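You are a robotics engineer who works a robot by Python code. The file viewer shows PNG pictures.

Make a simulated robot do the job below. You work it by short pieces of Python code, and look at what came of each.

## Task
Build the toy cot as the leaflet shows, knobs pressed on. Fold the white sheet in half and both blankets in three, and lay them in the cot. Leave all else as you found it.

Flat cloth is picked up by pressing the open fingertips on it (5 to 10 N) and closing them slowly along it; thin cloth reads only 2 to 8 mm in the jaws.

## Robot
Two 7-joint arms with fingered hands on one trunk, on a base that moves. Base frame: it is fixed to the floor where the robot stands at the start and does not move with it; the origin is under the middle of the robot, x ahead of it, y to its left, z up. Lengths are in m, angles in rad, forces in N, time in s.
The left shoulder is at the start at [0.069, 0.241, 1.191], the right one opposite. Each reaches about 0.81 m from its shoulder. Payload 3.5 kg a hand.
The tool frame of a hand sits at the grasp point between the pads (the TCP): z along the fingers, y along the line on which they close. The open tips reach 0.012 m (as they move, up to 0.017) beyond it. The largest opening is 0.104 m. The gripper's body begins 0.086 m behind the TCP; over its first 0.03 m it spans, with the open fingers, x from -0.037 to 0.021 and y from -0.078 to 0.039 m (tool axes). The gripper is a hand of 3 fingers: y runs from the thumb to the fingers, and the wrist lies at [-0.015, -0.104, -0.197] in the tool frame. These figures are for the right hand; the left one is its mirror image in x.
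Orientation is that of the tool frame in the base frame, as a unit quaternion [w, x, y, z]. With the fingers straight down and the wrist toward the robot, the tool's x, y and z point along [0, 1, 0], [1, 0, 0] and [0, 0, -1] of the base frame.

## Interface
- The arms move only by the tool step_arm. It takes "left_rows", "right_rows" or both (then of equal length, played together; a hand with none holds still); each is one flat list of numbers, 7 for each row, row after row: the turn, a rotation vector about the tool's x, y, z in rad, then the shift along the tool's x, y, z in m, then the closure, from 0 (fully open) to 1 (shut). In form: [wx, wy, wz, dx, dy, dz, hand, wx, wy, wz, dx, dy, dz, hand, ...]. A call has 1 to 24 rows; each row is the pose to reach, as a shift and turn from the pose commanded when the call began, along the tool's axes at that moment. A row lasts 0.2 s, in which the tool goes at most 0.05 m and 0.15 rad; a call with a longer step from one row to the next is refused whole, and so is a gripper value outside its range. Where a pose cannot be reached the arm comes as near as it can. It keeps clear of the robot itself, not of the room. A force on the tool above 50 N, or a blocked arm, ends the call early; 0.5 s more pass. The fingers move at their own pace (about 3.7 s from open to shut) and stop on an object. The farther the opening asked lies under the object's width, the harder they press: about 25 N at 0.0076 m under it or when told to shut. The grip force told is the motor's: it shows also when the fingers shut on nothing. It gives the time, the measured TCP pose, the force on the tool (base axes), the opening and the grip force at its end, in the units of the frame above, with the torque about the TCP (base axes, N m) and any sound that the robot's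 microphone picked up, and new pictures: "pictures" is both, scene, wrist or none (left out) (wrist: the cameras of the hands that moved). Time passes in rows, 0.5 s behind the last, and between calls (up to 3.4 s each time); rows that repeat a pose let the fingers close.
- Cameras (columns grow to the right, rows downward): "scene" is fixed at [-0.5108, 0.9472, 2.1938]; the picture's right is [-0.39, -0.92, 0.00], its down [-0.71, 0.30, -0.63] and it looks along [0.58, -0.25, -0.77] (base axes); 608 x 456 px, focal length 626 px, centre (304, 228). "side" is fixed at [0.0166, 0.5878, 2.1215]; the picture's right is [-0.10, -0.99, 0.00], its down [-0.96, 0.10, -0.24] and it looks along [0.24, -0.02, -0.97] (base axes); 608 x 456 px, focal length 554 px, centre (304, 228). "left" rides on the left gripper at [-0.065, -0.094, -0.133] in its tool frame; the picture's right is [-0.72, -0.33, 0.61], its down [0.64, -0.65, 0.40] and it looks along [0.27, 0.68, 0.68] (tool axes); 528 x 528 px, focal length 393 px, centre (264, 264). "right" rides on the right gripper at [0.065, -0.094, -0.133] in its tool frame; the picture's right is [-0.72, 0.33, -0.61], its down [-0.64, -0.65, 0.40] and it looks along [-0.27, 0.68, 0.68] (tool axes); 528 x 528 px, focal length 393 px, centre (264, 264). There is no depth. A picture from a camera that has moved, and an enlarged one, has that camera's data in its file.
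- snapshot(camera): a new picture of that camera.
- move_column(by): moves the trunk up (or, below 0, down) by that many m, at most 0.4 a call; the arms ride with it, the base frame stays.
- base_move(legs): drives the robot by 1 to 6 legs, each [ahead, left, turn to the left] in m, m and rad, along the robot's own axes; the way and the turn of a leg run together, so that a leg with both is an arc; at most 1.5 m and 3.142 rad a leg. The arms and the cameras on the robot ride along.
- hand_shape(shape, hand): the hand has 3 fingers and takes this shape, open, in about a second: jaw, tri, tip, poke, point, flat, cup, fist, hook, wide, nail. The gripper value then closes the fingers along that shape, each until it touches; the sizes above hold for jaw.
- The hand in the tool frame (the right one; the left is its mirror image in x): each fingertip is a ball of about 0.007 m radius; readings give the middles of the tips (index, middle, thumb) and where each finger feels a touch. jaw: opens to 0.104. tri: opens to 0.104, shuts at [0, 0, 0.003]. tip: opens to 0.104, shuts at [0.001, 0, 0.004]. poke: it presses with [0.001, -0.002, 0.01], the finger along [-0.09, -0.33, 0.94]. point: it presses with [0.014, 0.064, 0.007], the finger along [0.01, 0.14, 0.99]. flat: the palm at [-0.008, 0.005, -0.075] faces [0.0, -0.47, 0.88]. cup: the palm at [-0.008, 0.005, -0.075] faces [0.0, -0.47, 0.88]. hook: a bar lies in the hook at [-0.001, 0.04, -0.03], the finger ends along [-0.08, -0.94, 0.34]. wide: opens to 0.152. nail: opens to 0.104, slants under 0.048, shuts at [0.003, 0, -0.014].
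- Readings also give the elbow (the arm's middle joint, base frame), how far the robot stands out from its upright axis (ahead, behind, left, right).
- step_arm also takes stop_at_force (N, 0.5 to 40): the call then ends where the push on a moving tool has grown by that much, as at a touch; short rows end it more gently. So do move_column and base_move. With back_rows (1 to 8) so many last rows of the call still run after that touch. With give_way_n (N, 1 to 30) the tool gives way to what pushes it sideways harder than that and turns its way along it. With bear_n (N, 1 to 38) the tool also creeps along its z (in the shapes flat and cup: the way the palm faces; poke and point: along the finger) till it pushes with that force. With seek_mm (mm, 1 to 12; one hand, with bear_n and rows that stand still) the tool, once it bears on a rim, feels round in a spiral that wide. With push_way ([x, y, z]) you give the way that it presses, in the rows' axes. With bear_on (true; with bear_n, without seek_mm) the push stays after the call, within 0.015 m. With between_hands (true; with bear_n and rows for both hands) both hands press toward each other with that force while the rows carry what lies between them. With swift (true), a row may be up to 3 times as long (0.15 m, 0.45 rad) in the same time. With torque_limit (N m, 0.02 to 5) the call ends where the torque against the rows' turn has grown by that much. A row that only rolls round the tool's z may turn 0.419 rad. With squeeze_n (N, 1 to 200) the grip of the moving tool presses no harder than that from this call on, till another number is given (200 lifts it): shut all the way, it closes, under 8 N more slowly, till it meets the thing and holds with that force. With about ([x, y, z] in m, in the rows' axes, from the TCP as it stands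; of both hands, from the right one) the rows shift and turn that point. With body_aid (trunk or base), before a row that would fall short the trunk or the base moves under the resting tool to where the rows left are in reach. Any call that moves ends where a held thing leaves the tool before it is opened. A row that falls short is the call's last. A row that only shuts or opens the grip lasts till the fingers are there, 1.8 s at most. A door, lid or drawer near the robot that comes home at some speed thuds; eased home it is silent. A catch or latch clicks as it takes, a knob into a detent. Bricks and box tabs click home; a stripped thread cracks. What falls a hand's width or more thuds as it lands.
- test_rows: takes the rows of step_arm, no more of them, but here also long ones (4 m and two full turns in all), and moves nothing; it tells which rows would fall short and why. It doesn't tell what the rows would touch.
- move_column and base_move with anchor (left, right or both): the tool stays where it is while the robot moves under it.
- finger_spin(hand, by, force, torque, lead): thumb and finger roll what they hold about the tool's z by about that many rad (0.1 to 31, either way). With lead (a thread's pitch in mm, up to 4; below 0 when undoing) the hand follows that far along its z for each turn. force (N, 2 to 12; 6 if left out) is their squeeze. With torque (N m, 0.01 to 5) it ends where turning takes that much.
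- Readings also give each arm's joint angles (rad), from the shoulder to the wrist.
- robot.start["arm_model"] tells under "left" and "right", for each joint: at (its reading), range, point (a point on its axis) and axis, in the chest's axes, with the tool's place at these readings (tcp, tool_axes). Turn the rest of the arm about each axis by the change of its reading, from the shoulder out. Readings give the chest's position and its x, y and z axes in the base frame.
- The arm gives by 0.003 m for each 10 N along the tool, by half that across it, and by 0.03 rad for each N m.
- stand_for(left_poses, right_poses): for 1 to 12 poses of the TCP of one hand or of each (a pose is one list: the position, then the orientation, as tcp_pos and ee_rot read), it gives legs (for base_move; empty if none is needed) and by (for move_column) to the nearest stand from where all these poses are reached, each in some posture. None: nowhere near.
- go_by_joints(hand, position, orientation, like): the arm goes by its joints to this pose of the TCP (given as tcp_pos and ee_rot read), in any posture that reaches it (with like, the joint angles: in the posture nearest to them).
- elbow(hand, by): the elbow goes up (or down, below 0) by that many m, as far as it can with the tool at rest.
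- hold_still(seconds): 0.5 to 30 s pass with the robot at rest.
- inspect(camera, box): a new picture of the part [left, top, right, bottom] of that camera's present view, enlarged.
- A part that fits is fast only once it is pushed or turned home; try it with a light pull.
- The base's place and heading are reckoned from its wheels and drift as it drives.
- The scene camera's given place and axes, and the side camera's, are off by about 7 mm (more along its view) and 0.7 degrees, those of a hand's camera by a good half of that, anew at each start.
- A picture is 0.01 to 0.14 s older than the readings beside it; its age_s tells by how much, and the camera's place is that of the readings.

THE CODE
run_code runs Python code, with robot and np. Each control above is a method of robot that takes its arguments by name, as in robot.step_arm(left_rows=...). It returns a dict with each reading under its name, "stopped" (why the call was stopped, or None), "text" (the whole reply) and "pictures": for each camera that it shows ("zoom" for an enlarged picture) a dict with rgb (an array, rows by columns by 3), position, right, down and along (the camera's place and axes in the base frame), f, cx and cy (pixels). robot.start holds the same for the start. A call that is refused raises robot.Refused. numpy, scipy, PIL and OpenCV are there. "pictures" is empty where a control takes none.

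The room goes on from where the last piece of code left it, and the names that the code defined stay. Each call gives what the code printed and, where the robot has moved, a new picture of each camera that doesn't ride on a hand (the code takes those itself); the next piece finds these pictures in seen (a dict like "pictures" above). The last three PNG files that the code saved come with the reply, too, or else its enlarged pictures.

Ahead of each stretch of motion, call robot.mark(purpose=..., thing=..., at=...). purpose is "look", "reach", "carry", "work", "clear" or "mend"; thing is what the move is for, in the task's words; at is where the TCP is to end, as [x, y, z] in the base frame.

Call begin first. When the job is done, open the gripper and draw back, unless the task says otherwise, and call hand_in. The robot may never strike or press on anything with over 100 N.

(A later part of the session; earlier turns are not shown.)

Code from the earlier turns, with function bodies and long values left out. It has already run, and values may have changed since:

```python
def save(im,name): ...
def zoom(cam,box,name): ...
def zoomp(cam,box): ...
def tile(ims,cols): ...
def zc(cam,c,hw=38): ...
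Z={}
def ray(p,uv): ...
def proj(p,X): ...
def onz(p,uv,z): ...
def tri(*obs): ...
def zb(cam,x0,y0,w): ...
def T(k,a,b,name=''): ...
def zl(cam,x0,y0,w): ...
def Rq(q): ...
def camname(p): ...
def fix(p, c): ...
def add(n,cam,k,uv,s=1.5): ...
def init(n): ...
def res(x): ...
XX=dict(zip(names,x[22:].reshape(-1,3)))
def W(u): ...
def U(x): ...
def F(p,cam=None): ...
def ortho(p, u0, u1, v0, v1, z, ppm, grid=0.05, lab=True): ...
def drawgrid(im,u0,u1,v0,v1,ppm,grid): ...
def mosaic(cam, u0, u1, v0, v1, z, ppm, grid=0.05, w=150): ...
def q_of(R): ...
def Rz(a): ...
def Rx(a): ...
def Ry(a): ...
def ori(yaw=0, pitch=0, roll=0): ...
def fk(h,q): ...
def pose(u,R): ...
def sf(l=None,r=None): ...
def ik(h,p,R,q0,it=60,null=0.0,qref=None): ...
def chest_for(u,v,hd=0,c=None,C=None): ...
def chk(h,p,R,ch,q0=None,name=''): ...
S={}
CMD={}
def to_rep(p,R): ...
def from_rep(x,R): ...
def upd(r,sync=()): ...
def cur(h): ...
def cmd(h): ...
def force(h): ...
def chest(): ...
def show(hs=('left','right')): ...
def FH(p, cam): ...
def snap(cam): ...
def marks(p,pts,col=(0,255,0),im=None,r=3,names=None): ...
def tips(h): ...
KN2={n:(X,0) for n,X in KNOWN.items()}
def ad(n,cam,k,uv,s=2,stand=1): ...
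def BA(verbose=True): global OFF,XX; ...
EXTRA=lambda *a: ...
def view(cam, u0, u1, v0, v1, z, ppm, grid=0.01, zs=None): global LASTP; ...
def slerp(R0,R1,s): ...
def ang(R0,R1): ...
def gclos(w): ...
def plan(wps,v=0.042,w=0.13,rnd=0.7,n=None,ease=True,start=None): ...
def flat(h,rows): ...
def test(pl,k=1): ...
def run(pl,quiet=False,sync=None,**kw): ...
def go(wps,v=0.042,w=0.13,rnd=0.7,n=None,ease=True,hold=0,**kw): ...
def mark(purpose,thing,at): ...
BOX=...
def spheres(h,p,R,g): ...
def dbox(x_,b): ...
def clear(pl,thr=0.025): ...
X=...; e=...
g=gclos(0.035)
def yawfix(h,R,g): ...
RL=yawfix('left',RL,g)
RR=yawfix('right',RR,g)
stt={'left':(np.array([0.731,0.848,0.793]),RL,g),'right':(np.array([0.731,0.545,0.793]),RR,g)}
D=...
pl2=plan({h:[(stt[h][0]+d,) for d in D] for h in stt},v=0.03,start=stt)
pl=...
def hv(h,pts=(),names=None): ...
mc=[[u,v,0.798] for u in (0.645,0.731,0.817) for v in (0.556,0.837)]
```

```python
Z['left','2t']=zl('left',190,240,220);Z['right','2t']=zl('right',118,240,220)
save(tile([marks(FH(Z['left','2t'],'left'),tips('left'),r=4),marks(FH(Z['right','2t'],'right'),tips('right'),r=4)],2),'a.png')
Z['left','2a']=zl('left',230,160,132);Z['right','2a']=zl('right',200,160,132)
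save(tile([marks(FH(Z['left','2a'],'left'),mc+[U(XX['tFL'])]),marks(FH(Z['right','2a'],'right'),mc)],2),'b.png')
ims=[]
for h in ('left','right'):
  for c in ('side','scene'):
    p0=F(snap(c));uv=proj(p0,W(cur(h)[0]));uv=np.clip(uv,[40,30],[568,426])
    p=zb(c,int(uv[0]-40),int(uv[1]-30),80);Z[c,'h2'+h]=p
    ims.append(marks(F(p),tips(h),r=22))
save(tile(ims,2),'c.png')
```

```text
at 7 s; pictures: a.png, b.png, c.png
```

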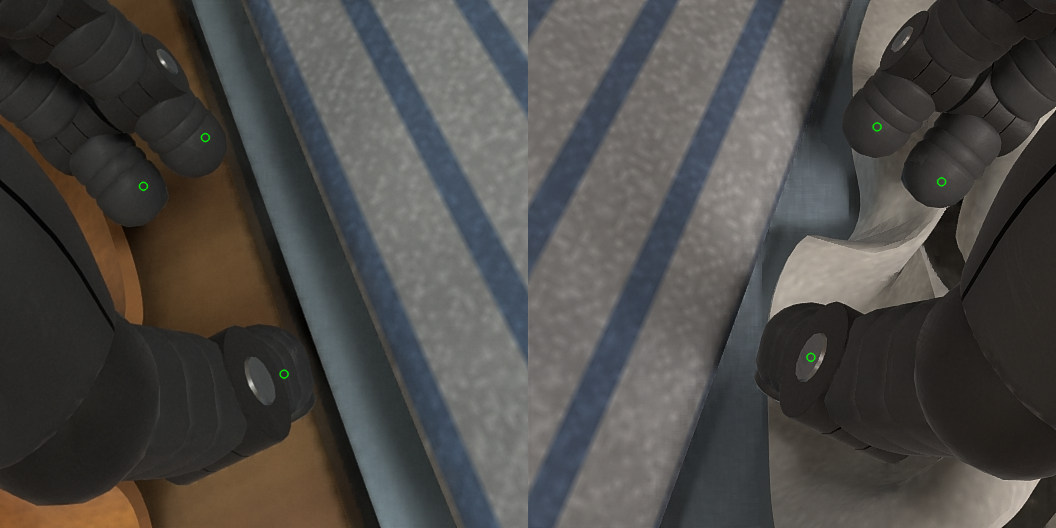

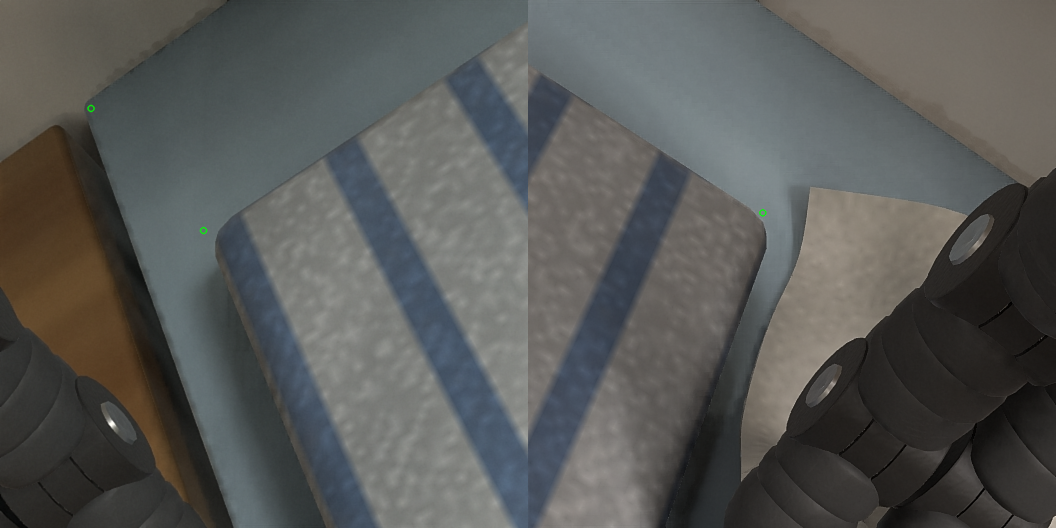

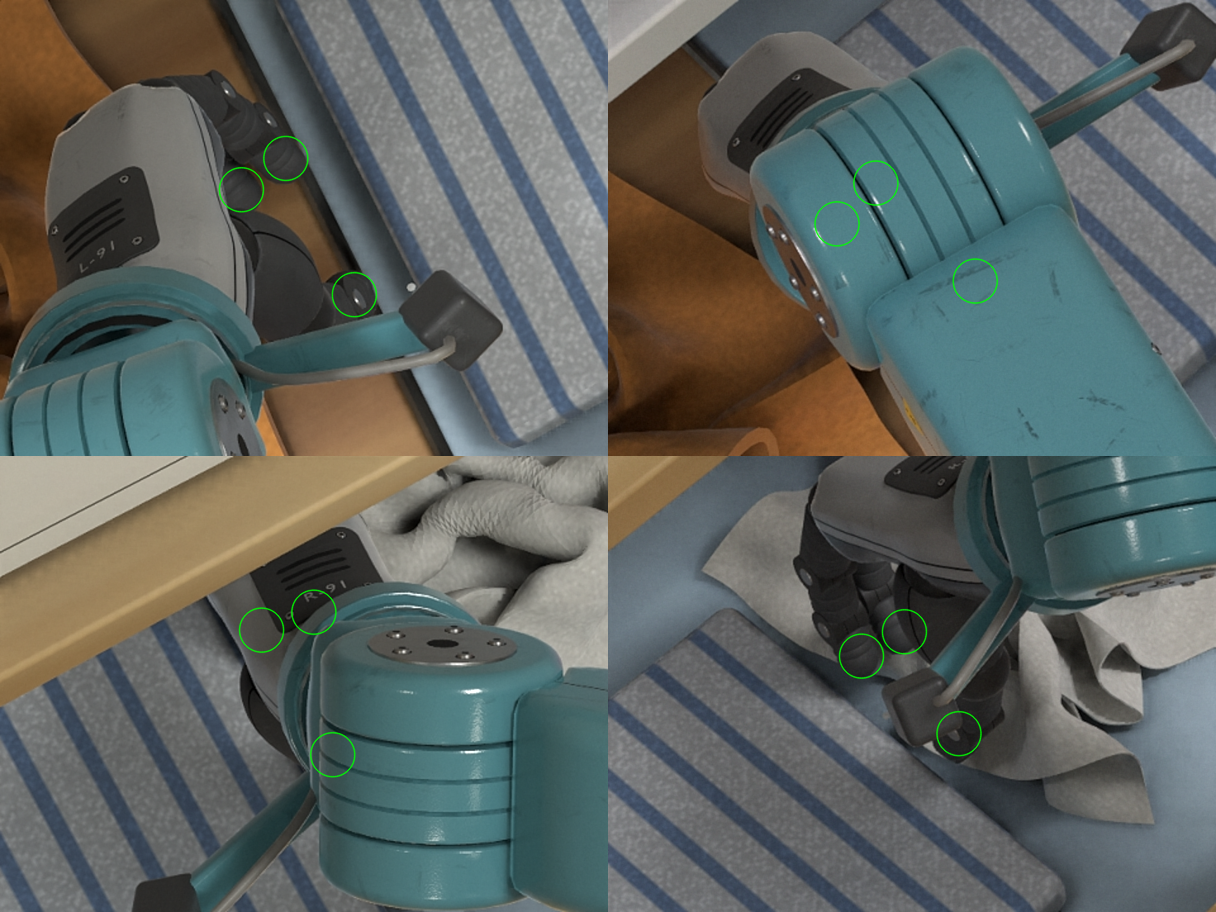

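```python
def reptips(h): return np.array(S[h+'_tcp_pos'])+np.array(S[h+'_fingertips'])@Rq(S[h+'_ee_rot']).T
tl,tr=reptips('left'),reptips('right')
KN2['2li']=(tl[0],1);KN2['2lm']=(tl[1],1);KN2['2ri']=(tr[0],1);KN2['2rm']=(tr[1],1)
ad('2li','left','2t',(194,145),3.5);ad('2lm','left','2t',(134,194),3.5);ad('2ri','right','2t',(346,126),3.5);ad('2rm','right','2t',(406,176),3.5)
ad('2li','side','h2left',(285,160),3);ad('2lm','side','h2left',(240,190),3);ad('2ri','scene','h2right',(859-608,655-456),3)
ad('tFL','left','2a',(85,102),3)
ad('q1','right','2a',(810-528,186),2);ad('q1','scene','h2right',(703-608,570-456),2)
BA()
for n in XX:
    if n[0] in 'rwtq': print(n,U(XX[n]))
print(cur('left')[0],cur('right')[0])
```

```text
rms 0.48808060062847713 
 {'side': array([ 0.0028, -0.0003, -0.0016, -0.0033, -0.0014, -0.0047]), 'scene': array([0.0017, 0.0021, 0.0067, 0.0048, 0.0035, 0.007 ]), 'left': array([ 0.0054, -0.0061,  0.0042, -0.0013, -0.0018,  0.0006]), 'right': array([ 0.0003, -0.0065,  0.0004, -0.0008,  0.002 ,  0.0016])} 
 {0: array([0., 0., 0., 0.]), 1: array([-0.0018,  0.0149,  0.    , -0.0048])} sd [0.0015 0.0019 0.0003 0.0026] 
z [0.8864 0.7898 0.7818 0.8959] [0.0012 0.0016 0.0016 0.0013]
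A [0.5793 0.4877 0.8959] [0.58   0.4872 0.8865]
B [0.3702 0.4882 0.896 ] [0.3709 0.4876 0.8865]
C [0.3711 0.8067 0.8959] [0.3712 0.8065 0.8864]
D [0.5803 0.8066 0.8959] [0.5802 0.8064 0.8864]
r1a [0.5868 0.4549 0.79  ]
r1b [0.6185 0.2645 0.7903]
r1c [0.5599 0.2544 0.7896]
r1d [0.5287 0.4449 0.7897]
r2a [0.6024 0.1805 0.7896]
r2b [0.5419 0.1788 0.7897]
r2c [ 0.6016 -0.014   0.7899]
r2d [ 0.543  -0.015   0.7899]
tFL [0.8817 0.8506 0.7819]
tFR [ 0.8816 -0.0442  0.7819]
tNL [0.3267 0.8505 0.7818]
tNR [ 0.3258 -0.044   0.7818]
w1a [0.487  0.4336 0.7895]
w1b [0.4281 0.4335 0.7897]
q1 [0.8403 0.5456 0.7882]
[0.7313 0.8532 0.815 ] [0.7313 0.5394 0.8145]
at 7 s; pictures: none, as the robot has not moved
```

```python
r=go({'left':[([0.731,0.8495,0.805],),([0.731,0.8495,0.788],)],'right':[([0.731,0.5395,0.805],),([0.731,0.5395,0.788],)]},v=0.005,ease=False,stop_at_force=4)
print(tips('left'),tips('right'));print(r['text'])
```

```text
t 8.8 stopped stopped in row 6 (right hand): the force on the tool changed by as much as was asked; the commanded pose now lies on the row's line, as far along as the tool got
  left p [0.7312 0.8493 0.7934] err mm [0. 0. 0.] deg [0. 0. 0.] F [-0.3 -0.7  1.7] w 0.0358 g 0.1 q [ 0.9   0.34 -0.47  0.97  0.46 -0.96  0.35] elb [0.35 0.9  1.  ]
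  right p [0.7308 0.5389 0.7933] err mm [0. 0. 0.] deg [0. 0. 0.] F [-0.4 -0.4  3.3] w 0.036 g 0.2 q [ 1.34  0.03 -1.64  0.72 -2.35  0.81 -1.91] elb [0.41 0.36 1.08]
  | left_touch: [-, [0.0145, 0.0227, 0.0116], -]
  | left joints allow a turn about the tool's z of: [0.698, -1.047]
  | right joints allow a turn about the tool's z of: [0.349, -0.524]
  | stopped in row 6 (right hand): the force on the tool changed by as much as was asked; the commanded pose now lies on the row's line, as far along as the tool got
[[0.7564 0.8461 0.7904]
 [0.7548 0.8629 0.788 ]
 [0.7057 0.846  0.7897]] [[0.7558 0.5425 0.7902]
 [0.7532 0.5248 0.7887]
 [0.7062 0.5422 0.7908]]
t: 8.8
left_tcp_pos: [0.3039, 1.0895, 0.7934]
left_ee_rot: [0.051, 0.489, 0.87, -0.028]
left_wrist_force: [0.0, -0.8, 1.7]
left_wrist_torque: [0.11, -0.15, 0.01]
left_width: 0.0358
left_grasp_force: 0.1
left_shape: jaw
left_fingertips: [[-0.0058, 0.0246, 0.0037], [0.0112, 0.025, 0.0041], [0.0002, -0.0257, 0.0036]]
left_touch: [-, [0.0145, 0.0227, 0.0116], -]
left_joint angles: [0.904, 0.337, -0.469, 0.97, 0.459, -0.958, 0.349]
left_elbow: [-0.07, 0.98, 1.001]
right_tcp_pos: [0.4318, 0.8067, 0.7933]
right_ee_rot: [-0.047, 0.592, 0.804, 0.037]
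right_wrist_force: [-0.2, -0.5, 3.3]
right_wrist_torque: [-0.04, -0.09, -0.01]
right_width: 0.036
right_grasp_force: 0.2
right_shape: jaw
right_fingertips: [[0.0062, 0.0243, 0.0039], [-0.0117, 0.0239, 0.0033], [-0.0001, -0.0248, 0.0024]]
right_joint angles: [1.34, 0.028, -1.642, 0.724, -2.351, 0.812, -1.911]
right_elbow: [0.216, 0.508, 1.081]
left joints allow a turn about the tool's z of: [0.698, -1.047]
right joints allow a turn about the tool's z of: [0.349, -0.524]
trunk travel left (down, up): [-0.288, 0.466]
robot x, y, heading: [-0.1948, 0.5584, 0.435]
stands out: [0.73, 0.24, 0.4, 0.3]
chest position: [-0.1502, 0.582, 1.1942]
chest axes: [[0.8994, 0.4152, -0.1365], [-0.4191, 0.9079, 0.0001], [0.124, 0.0571, 0.9906]]
stopped in row 6 (right hand): the force on the tool changed by as much as was asked; the commanded pose now lies on the row's line, as far along as the tool got
at 9 s; pictures: scene, side
```

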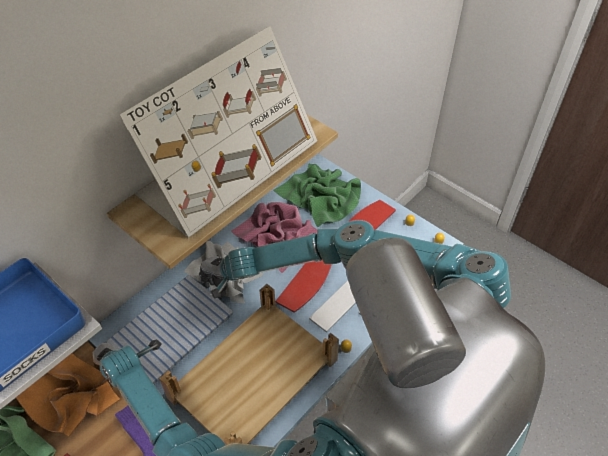

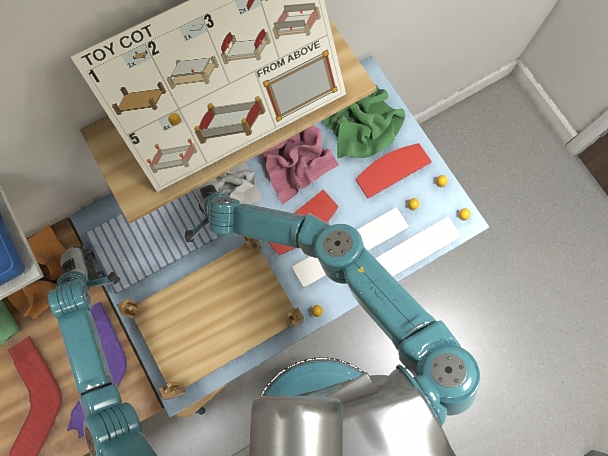

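```python
ZT=0.781
def about_mid():
    pl_,_=CMD['left'];pr_,Rr=CMD['right'];return [float(a) for a in Rr.T@((pl_-pr_)/2)]
def both(D,**kw):
    return plan({h:[(cmd(h)[0]+d,) for d in D] for h in ('left','right')},**kw)
pl=both([[0,0,0.0012]],n=1,ease=False)
for h in pl: pl[h]=pl[h]*7
r=run(pl,between_hands=True,bear_n=9,about=about_mid(),pictures='wrist')
print(tips('left'),tips('right'))
save(tile([hv('left'),hv('right')],2),'a.png')
```

```text
t 10.8 stopped None
  left p [0.7315 0.8407 0.7939] err mm [0. 0. 0.] deg [0. 0. 0.] F [-0.1  4.9 -0.3] w 0.034 g 0.0 q [ 0.9   0.32 -0.48  0.98  0.44 -0.97  0.38] elb [0.35 0.9  1.  ]
  right p [0.7308 0.5505 0.7944] err mm [0. 0. 0.] deg [0. 0. 0.] F [-0.8 -4.2  1.8] w 0.0322 g 0.0 q [ 1.34 -0.02 -1.64  0.68 -2.34  0.81 -1.92] elb [0.41 0.37 1.08]
  | left_mean force: [-2.25, 4.24, 0.14]
  | left_touch: [[-0.0123, 0.0235, 0.0041], -, [-0.006, -0.0286, 0.0022]]
  | right_mean force: [1.38, -4.45, 1.47]
  | right_touch: [[0.0116, 0.0245, 0.0051], -, [0.0058, -0.0271, 0.0019]]
  | left joints allow a turn about the tool's z of: [0.698, -1.047]
  | right joints allow a turn about the tool's z of: [0.349, -0.524]
[[0.756  0.8381 0.7895]
 [0.755  0.8544 0.7886]
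 [0.7059 0.8363 0.7913]] [[0.7561 0.5533 0.7901]
 [0.7549 0.5374 0.7892]
 [0.7059 0.5532 0.7915]]
at 11 s; pictures: scene, side, a.png
```

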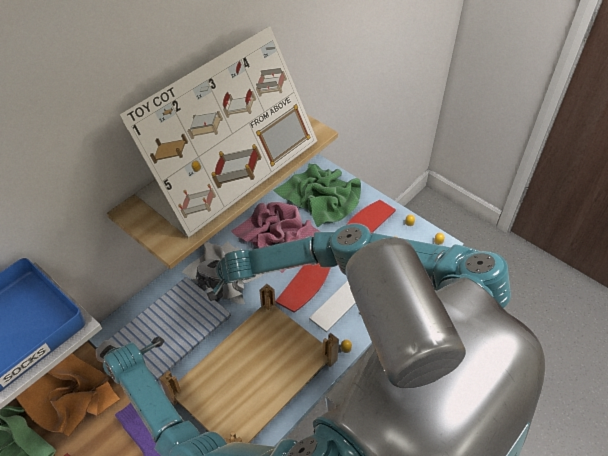

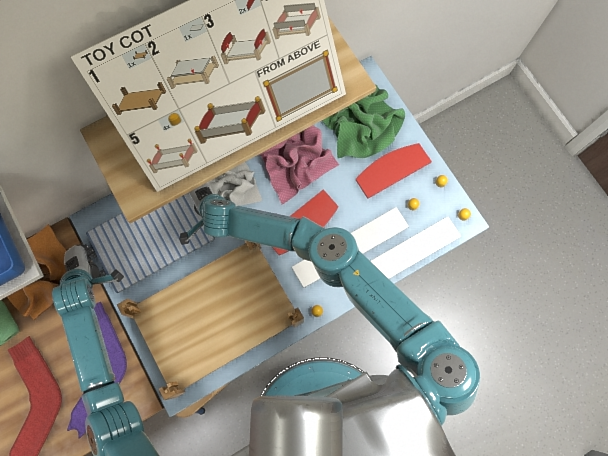

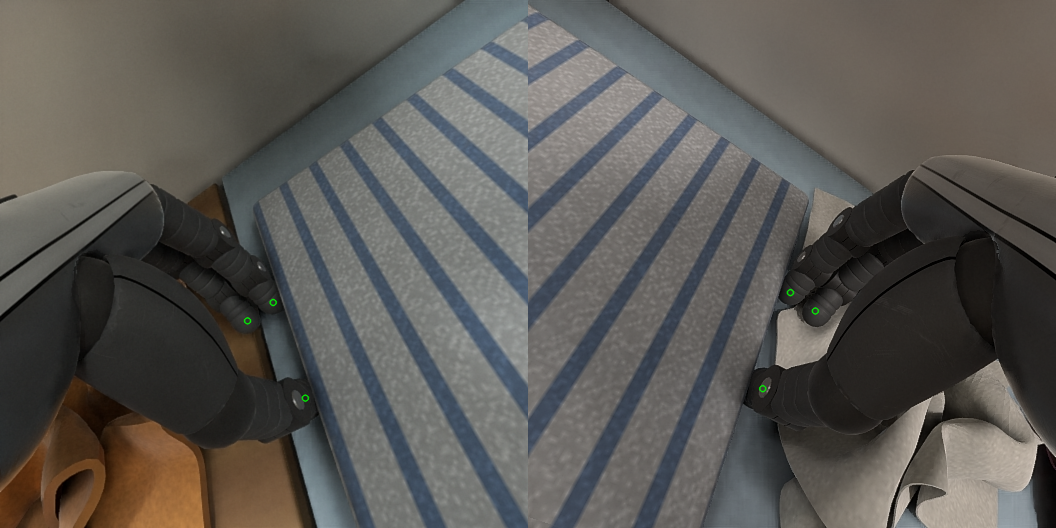

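```python
mark('carry','mattress',[0.475,0.647,0.84])
pl=both([[-0.002,0,0.012],[-0.014,0,0.045]],v=0.012)
r=run(pl,between_hands=True,bear_n=6,about=about_mid(),pictures='wrist')
print(tips('left'),tips('right'))
save(tile([hv('left'),hv('right')],2),'a.png')
```

```text
t 12.5 stopped None
  left p [0.7171 0.8354 0.8376] err mm [0. 0. 0.] deg [0. 0. 0.] F [-0.6  2.3 -0.9] w 0.035 g 0.1 q [ 0.87  0.37 -0.46  1.21  0.43 -1.14  0.44] elb [0.34 0.92 1.  ]
  right p [0.7169 0.5545 0.8392] err mm [0. 0. 0.] deg [0. 0. 0.] F [-0.7 -2.8 -0.5] w 0.0344 g 0.1 q [ 1.42  0.1  -1.64  0.96 -2.36  0.97 -1.82] elb [0.42 0.34 1.1 ]
  | left_touch: [-, -, [-0.0072, -0.0282, 0.0003]]
  | right_touch: [-, -, [0.0065, -0.0271, 0.002]]
  | left joints allow a turn about the tool's z of: [1.047, -1.222]
  | right joints allow a turn about the tool's z of: [0.524, -0.698]
[[0.7421 0.8315 0.8346]
 [0.7407 0.849  0.8323]
 [0.6914 0.8311 0.835 ]] [[0.742  0.5583 0.8357]
 [0.741  0.5415 0.834 ]
 [0.6919 0.5579 0.8361]]
at 13 s; pictures: scene, side, a.png
```

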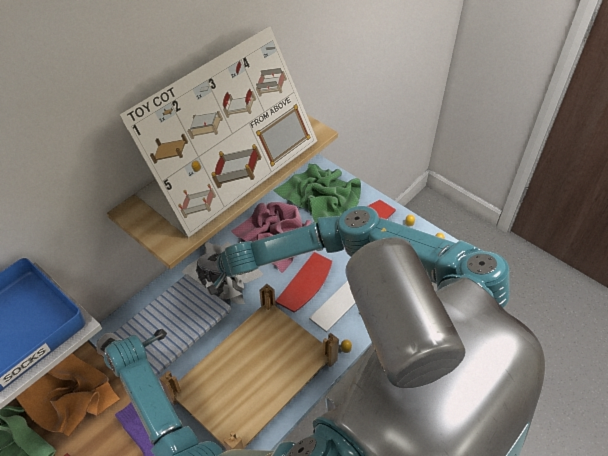

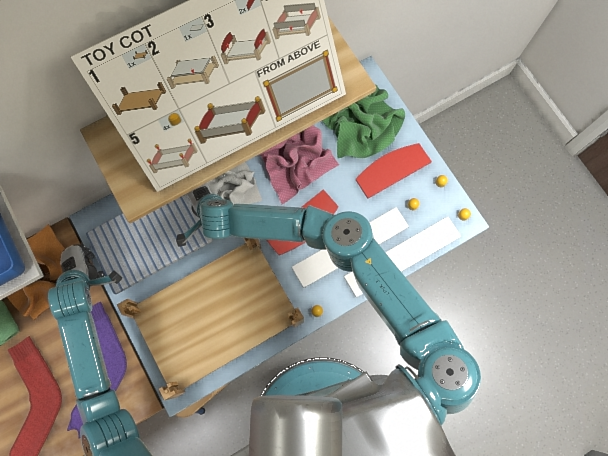

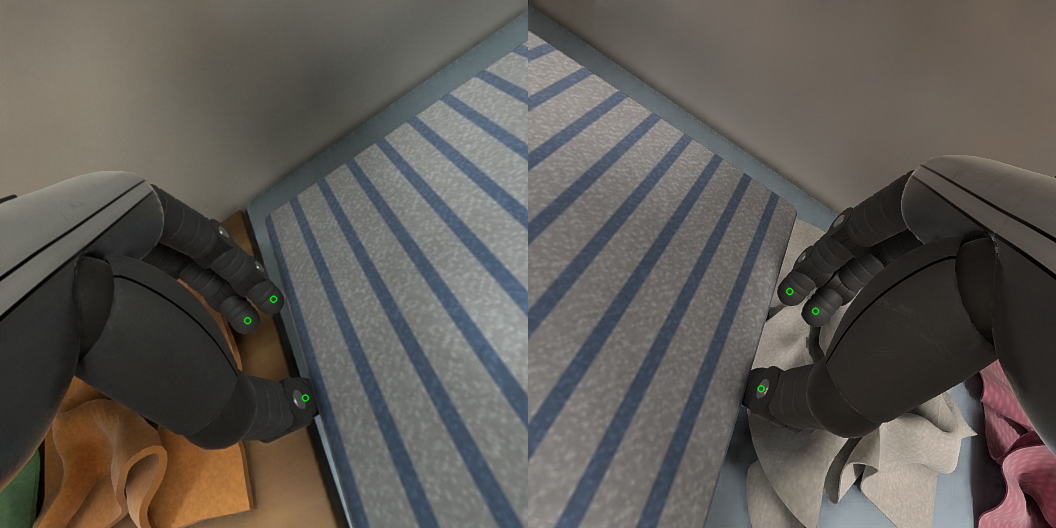

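```python
a=zb('side',70,180,160);b=zb('scene',90,255,160)
save(tile([a['rgb'],b['rgb'],Z['side','m']['rgb'],Z['scene','m']['rgb']],2),'a.png')
save(tile([zl('left',220,180,300)['rgb'],zl('right',10,180,300)['rgb']],2),'b.png')
```

```text
at 13 s; pictures: a.png, b.png
```

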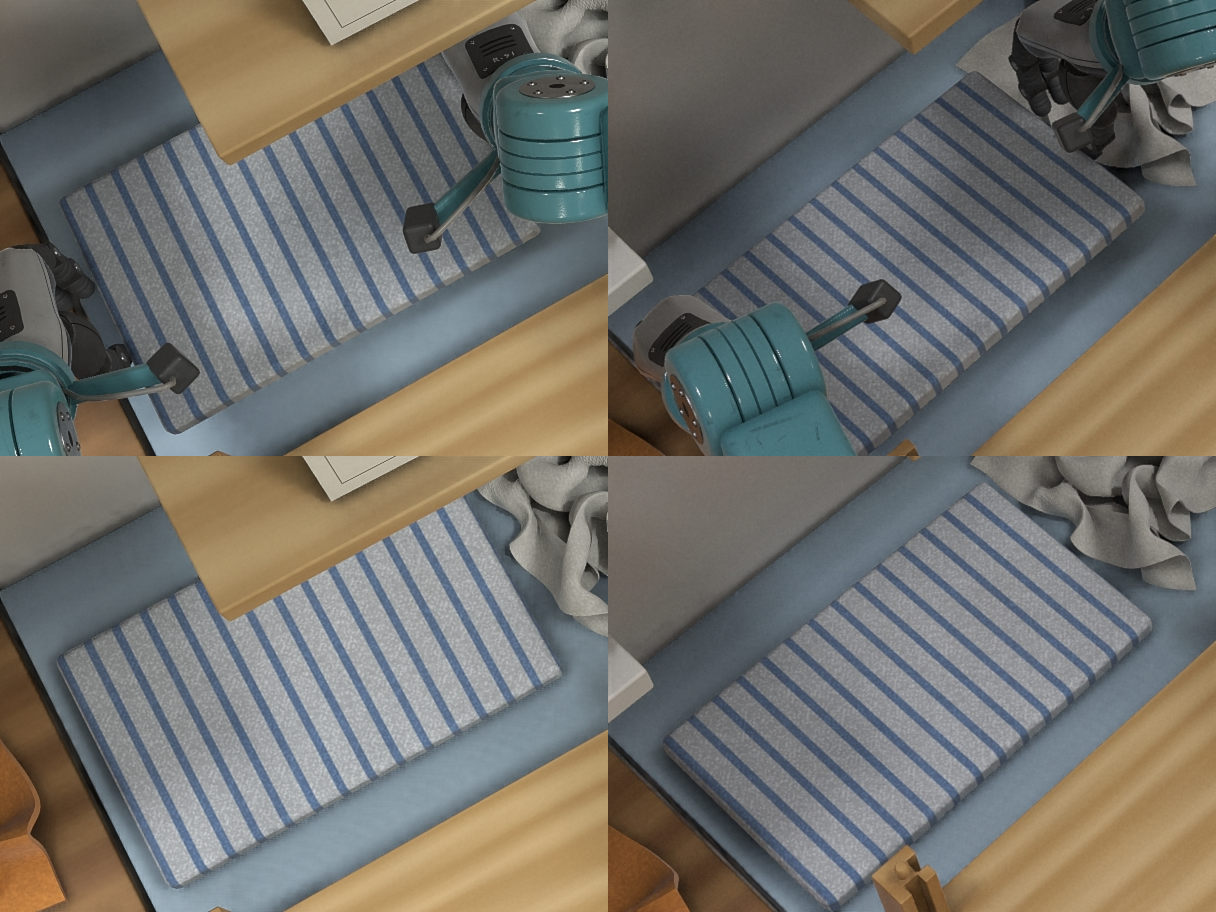

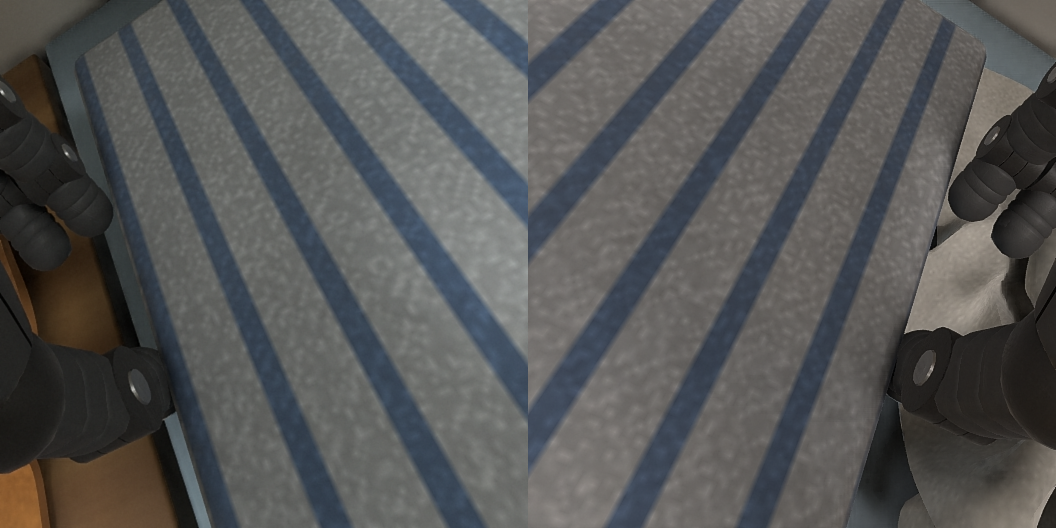

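```python
A_,B_=F(a),F(b)
# far edge stripes (counted from the left) and near edge stripes
for n,pa,pb in [('far-left corner',(61,197),None),('near right',(539,226),(1143-608,203)),('near s13',(519,237),(1129-608,217)),('near s12',(490,255),(1105-608,238)),('near s11',(462,271),(1082-608,259)),('near s10',(436,286),(1059-608,282)),('near s9',(410,300),(1036-608,302)),('near s8',(386,313),(1013-608,322)),('near s7',(361,327),(991-608,340)),('near s6',(334,341),(968-608,363)),('near s5',(306,354),(943-608,384)),('near s4',(280,370),(915-608,404)),('near s3',(252,387),(890-608,423)),
   ('far s3',(115,172),(700-608,291)),('far s4',(143,156),(722-608,272)),('far s5',(172,141),(747-608,252))]:
    if pb: X,e=tri((A_,pa),(B_,pb));print(n,U(X),round(e,4))
pl_=FH(snap('left'),'left');pr_=FH(snap('right'),'right')
X,e=tri((A_,(61,197)),(pl_,(266,216)));print('far left',U(X),e)
X,e=tri((B_,(973-608,71)),(pr_,(798-528,210)));print('far right',U(X),e)
X,e=tri((A_,(143,156)),(pl_,(382,139)));print('far s4',U(X),e)
```

```text
near right [0.6316 0.5681 0.8403] 0.0
near s13 [0.6312 0.5819 0.8403] 0.0006
near s12 [0.6307 0.6033 0.8403] 0.0
near s11 [0.6313 0.6233 0.8381] 0.0002
near s10 [0.6333 0.6425 0.8306] 0.0005
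near s9 [0.635  0.6612 0.827 ] 0.0009
near s8 [0.6375 0.679  0.8211] 0.0016
near s7 [0.638  0.697  0.8207] 0.0021
near s6 [0.6401 0.7163 0.8145] 0.0018
near s5 [0.6428 0.7359 0.8104] 0.0018
near s4 [0.6441 0.7559 0.8089] 0.0038
near s3 [0.6429 0.7757 0.8128] 0.0045
far s3 [0.821  0.794  0.7946] 0.0045
far s4 [0.8234 0.7744 0.7914] 0.005
far s5 [0.823  0.7535 0.7916] 0.0051
far left [0.8056 0.8223 0.8268] 0.0004483836649844995
far right [0.8052 0.5665 0.8266] 0.0007648364005951715
far s4 [0.7924 0.7552 0.8435] 0.007810890105350773
at 13 s; pictures: none, as the robot has not moved
```

```python
save(tile([view(c,0.60,0.84,0.53,0.87,0.838,2200,0.02) for c in ('side','scene','left','right')],2),'a.png')
```

```text
at 13 s; pictures: a.png
```

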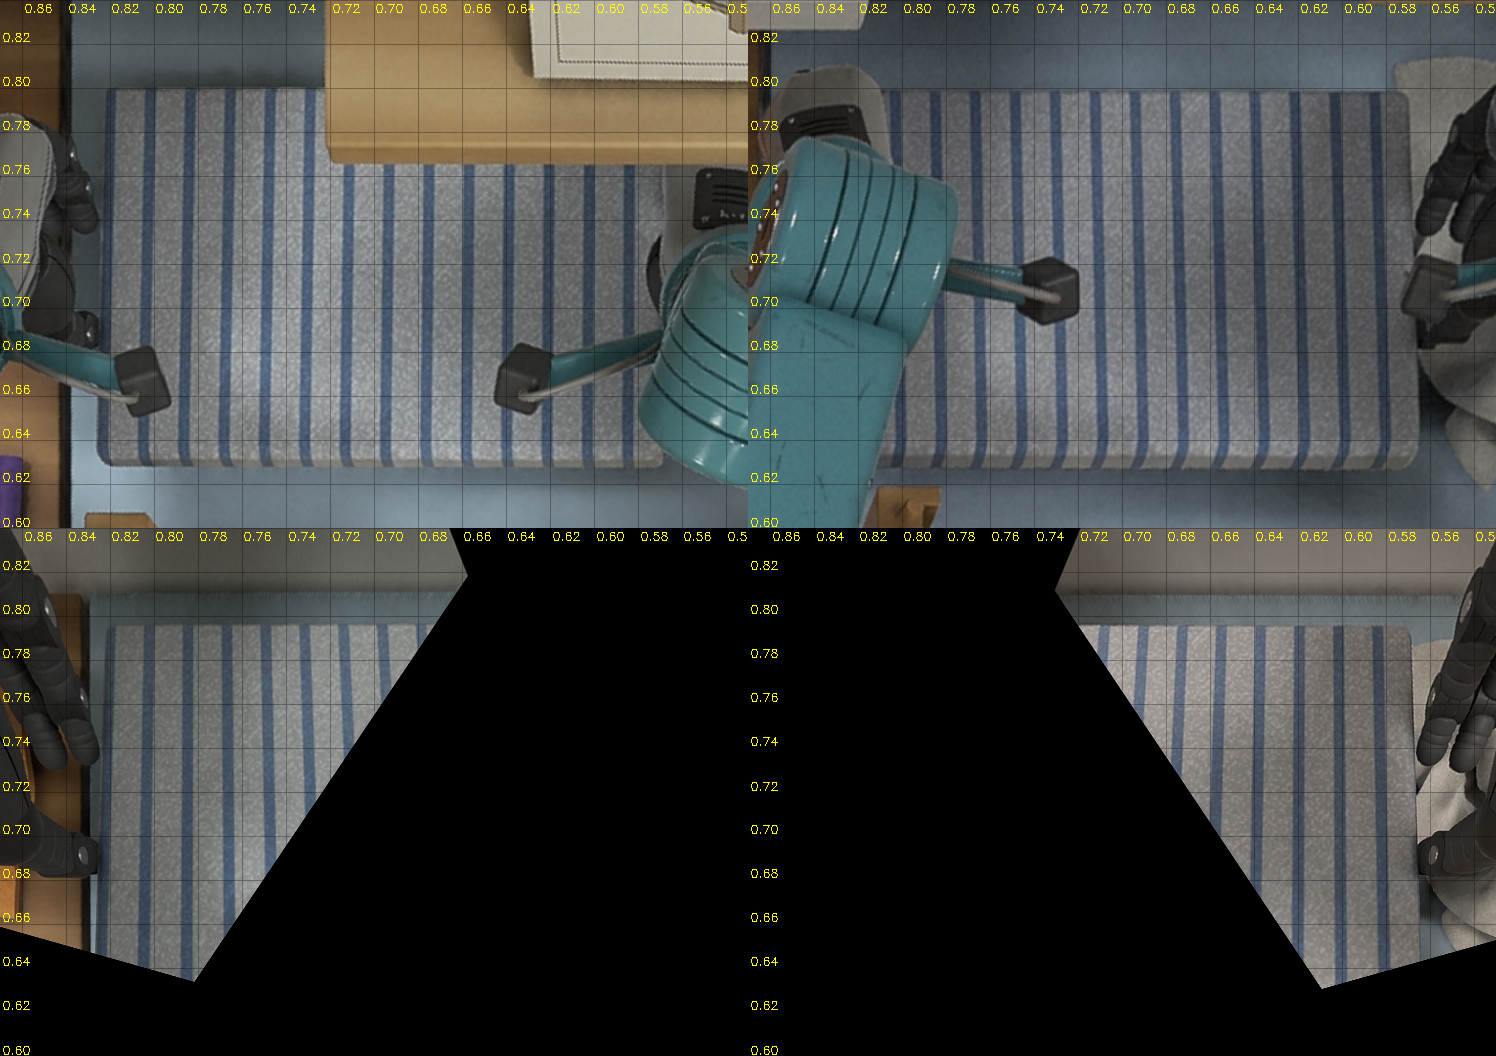

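```python
for k,a_,b_ in (('B',(280,291),(285,323)),('D',(344,316),(342,314)),('A',(257,267),(246,318))):
    X,e=tri((F(Z['side',k]),a_),(F(Z['scene',k]),b_));print(k,U(X),round(e,4))
PC={k:U((XX[k+'inn']+XX[k+'out']+XX[k+'l']+XX[k+'s'])/4) for k in 'ABCD'}
for k,c in PC.items(): BOX[k]=([c[0]-0.014,c[1]-0.014,ZT],[c[0]+0.014,c[1]+0.014,0.896])
wp={}
for h,sg in (('left',-1),('right',1)):
    p,R=cmd(h);th=tips(h)[2];R2=Rz(4*sg)@R;p2=th+Rz(4*sg)@(p-th)+[0,0.0015*sg,0]
    if h=='left': p2[2]+=0.001
    wp[h]=[(p2,R2)]+[(p2+d,) for d in ([-0.012,-0.02,0.03],[-0.032,-0.045,0.057],[-0.067,-0.048,0.085],[-0.20,-0.048,0.087],[-0.241,-0.048,0.065],[-0.241,-0.048,0.022])]
pl=plan(wp,v=[0.002,0.02,0.02,0.025,0.03,0.025,0.018],w=0.05,rnd=0.5)
clear(pl,0.03)
r=run(pl,pictures='wrist')
save(tile([view(c,0.34,0.62,0.45,0.85,0.855,2000,0.02) for c in ('side','scene','left','right')],2),'a.png')
```

```text
B [0.3626 0.5022 0.8212] 0.0
D [0.5653 0.8147 0.822 ] 0.0004
A [0.5904 0.5022 0.8144] 0.0014
rows 18 close: {('left', 'sockshelf'): (0.0167, 'wrist', 3), ('left', 'D'): (0.0178, 'tip', 10), ('left', 'plate'): (0.0224, 'tip', 17), ('right', 'shelf'): (0.0223, 'wrist', 3), ('right', 'A'): (0.0183, 'tip', 10), ('right', 'plate'): (0.0229, 'tip', 17)}
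t 17.7 stopped None
  left p [0.4769 0.7811 0.8622] err mm [ 0.6 -3.   1.6] deg [0.  0.2 0.4] F [-0.5  0.9 -0.4] w 0.0354 g 0.0 q [ 0.24  0.62 -0.4   2.34  0.3  -1.54  0.8 ] elb [0.18 0.98 0.94]
  right p [0.476  0.5086 0.8608] err mm [-0.1 -1.2 -0.4] deg [0.2 0.  0. ] F [-0.3 -0.5  0.6] w 0.034 g 0.0 q [ 1.39  0.56 -1.77  2.22 -2.67  1.5  -1.26] elb [0.38 0.2  1.1 ]
  | left_touch: [[-0.0126, 0.0267, 0.0045], -, -]
  | right_touch: [[0.0116, 0.0243, 0.004], -, -]
  | left joints allow a turn about the tool's z of: [4.189, -0.698]
  | right joints allow a turn about the tool's z of: [5.061, -1.396]
at 18 s; pictures: scene, side, a.png
```

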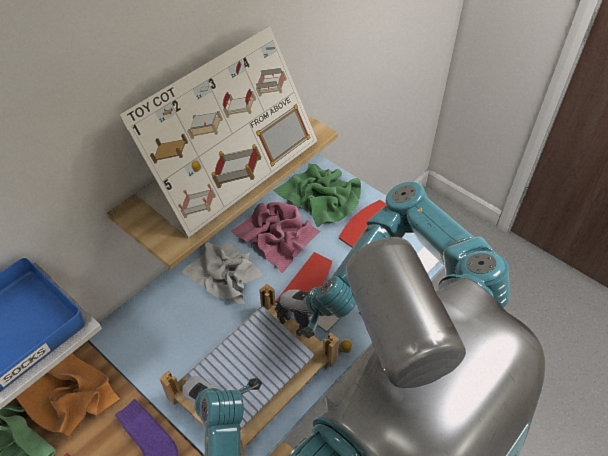

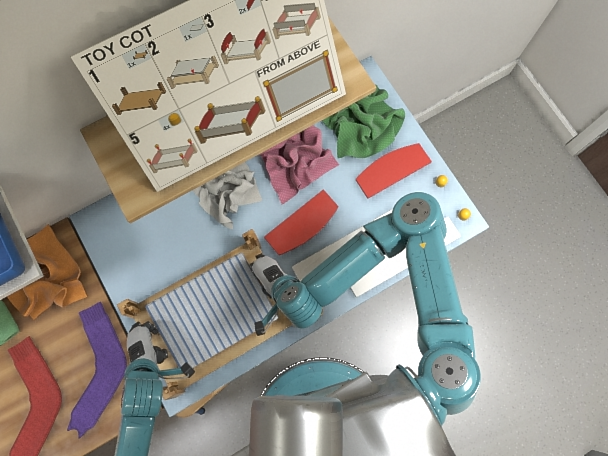

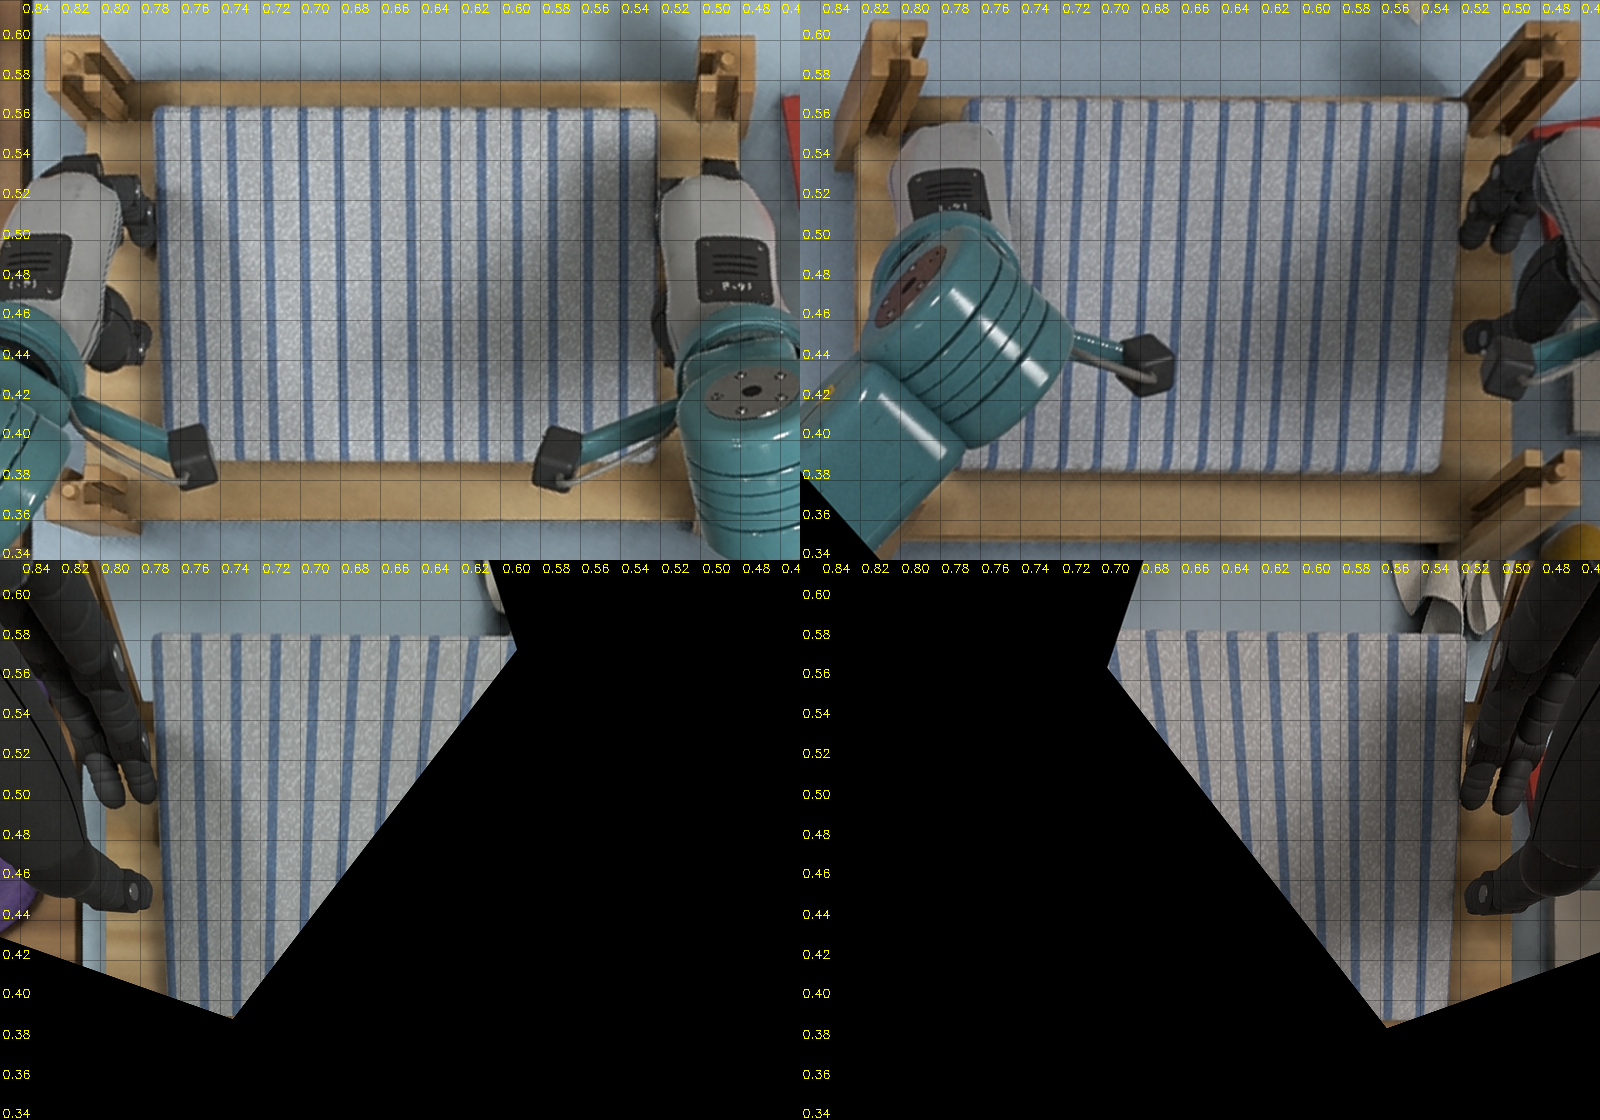

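```python
upd(S,('left','right'))
pL,pR=cmd('left')[0],cmd('right')[0]
r=go({'left':[([0.4755,pL[1]+0.002,0.8365],)],'right':[([0.4745,pR[1]+0.002,0.8365],)]},v=0.007,quiet=True)
show()
mark('clear','mattress',[0.475,0.647,0.93])
r=go({'left':[([0.4755,0.812,0.838],),([0.4755,0.825,0.93],ori(-10))],'right':[([0.4745,0.482,0.838],),([0.4745,0.47,0.93],ori(10))]},v=[0.008,0.035],rnd=0.4)
save(tile([view(c,0.34,0.62,0.45,0.85,0.838,2000,0.02) for c in ('side','scene')],2),'a.png')
```

```text
t 19.2 stopped None
  left p [0.475  0.7828 0.8368] err mm [-0.5 -0.3  0.3] deg [-0.  -0.2  0. ] F [-0.2  1.7  0.5] w 0.0367 g 0.0 q [ 0.18  0.62 -0.41  2.3   0.26 -1.44  0.79] elb [0.16 0.98 0.94]
  right p [0.4748 0.5106 0.8371] err mm [ 0.3 -0.   0.6] deg [ 0.  0. -0.] F [-0.6 -1.   1.7] w 0.0337 g 0.0 q [ 1.34  0.55 -1.81  2.17 -2.74  1.47 -1.24] elb [0.38 0.2  1.09]
  | left_touch: [[-0.012, 0.0249, 0.0036], -, -]
  | right_touch: [[0.0119, 0.0245, 0.0043], -, -]
  | left joints allow a turn about the tool's z of: [4.189, -1.047]
  | right joints allow a turn about the tool's z of: [5.585, -1.745]
t 21.3 stopped None
  left p [0.4753 0.8247 0.9303] err mm [-0.2 -0.3  0.3] deg [-0.4 -0.1 -0.1] F [ 0.5  0.3 -1.2] w 0.0368 g 0.1 q [ 0.37  0.83 -0.26  2.42  0.68 -1.59  0.6 ] elb [0.2  1.03 1.  ]
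  right p [0.4746 0.4704 0.9303] err mm [0.1 0.4 0.3] deg [0.1 0.1 0.1] F [-0.3  0.  -0.1] w 0.0336 g 0.1 q [ 1.61  0.72 -1.73  2.37 -2.44  1.44 -1.57] elb [0.38 0.16 1.16]
  | left joints allow a turn about the tool's z of: [4.014, -0.524]
  | right joints allow a turn about the tool's z of: [5.061, -0.873]
at 21 s; pictures: scene, side, a.png
```

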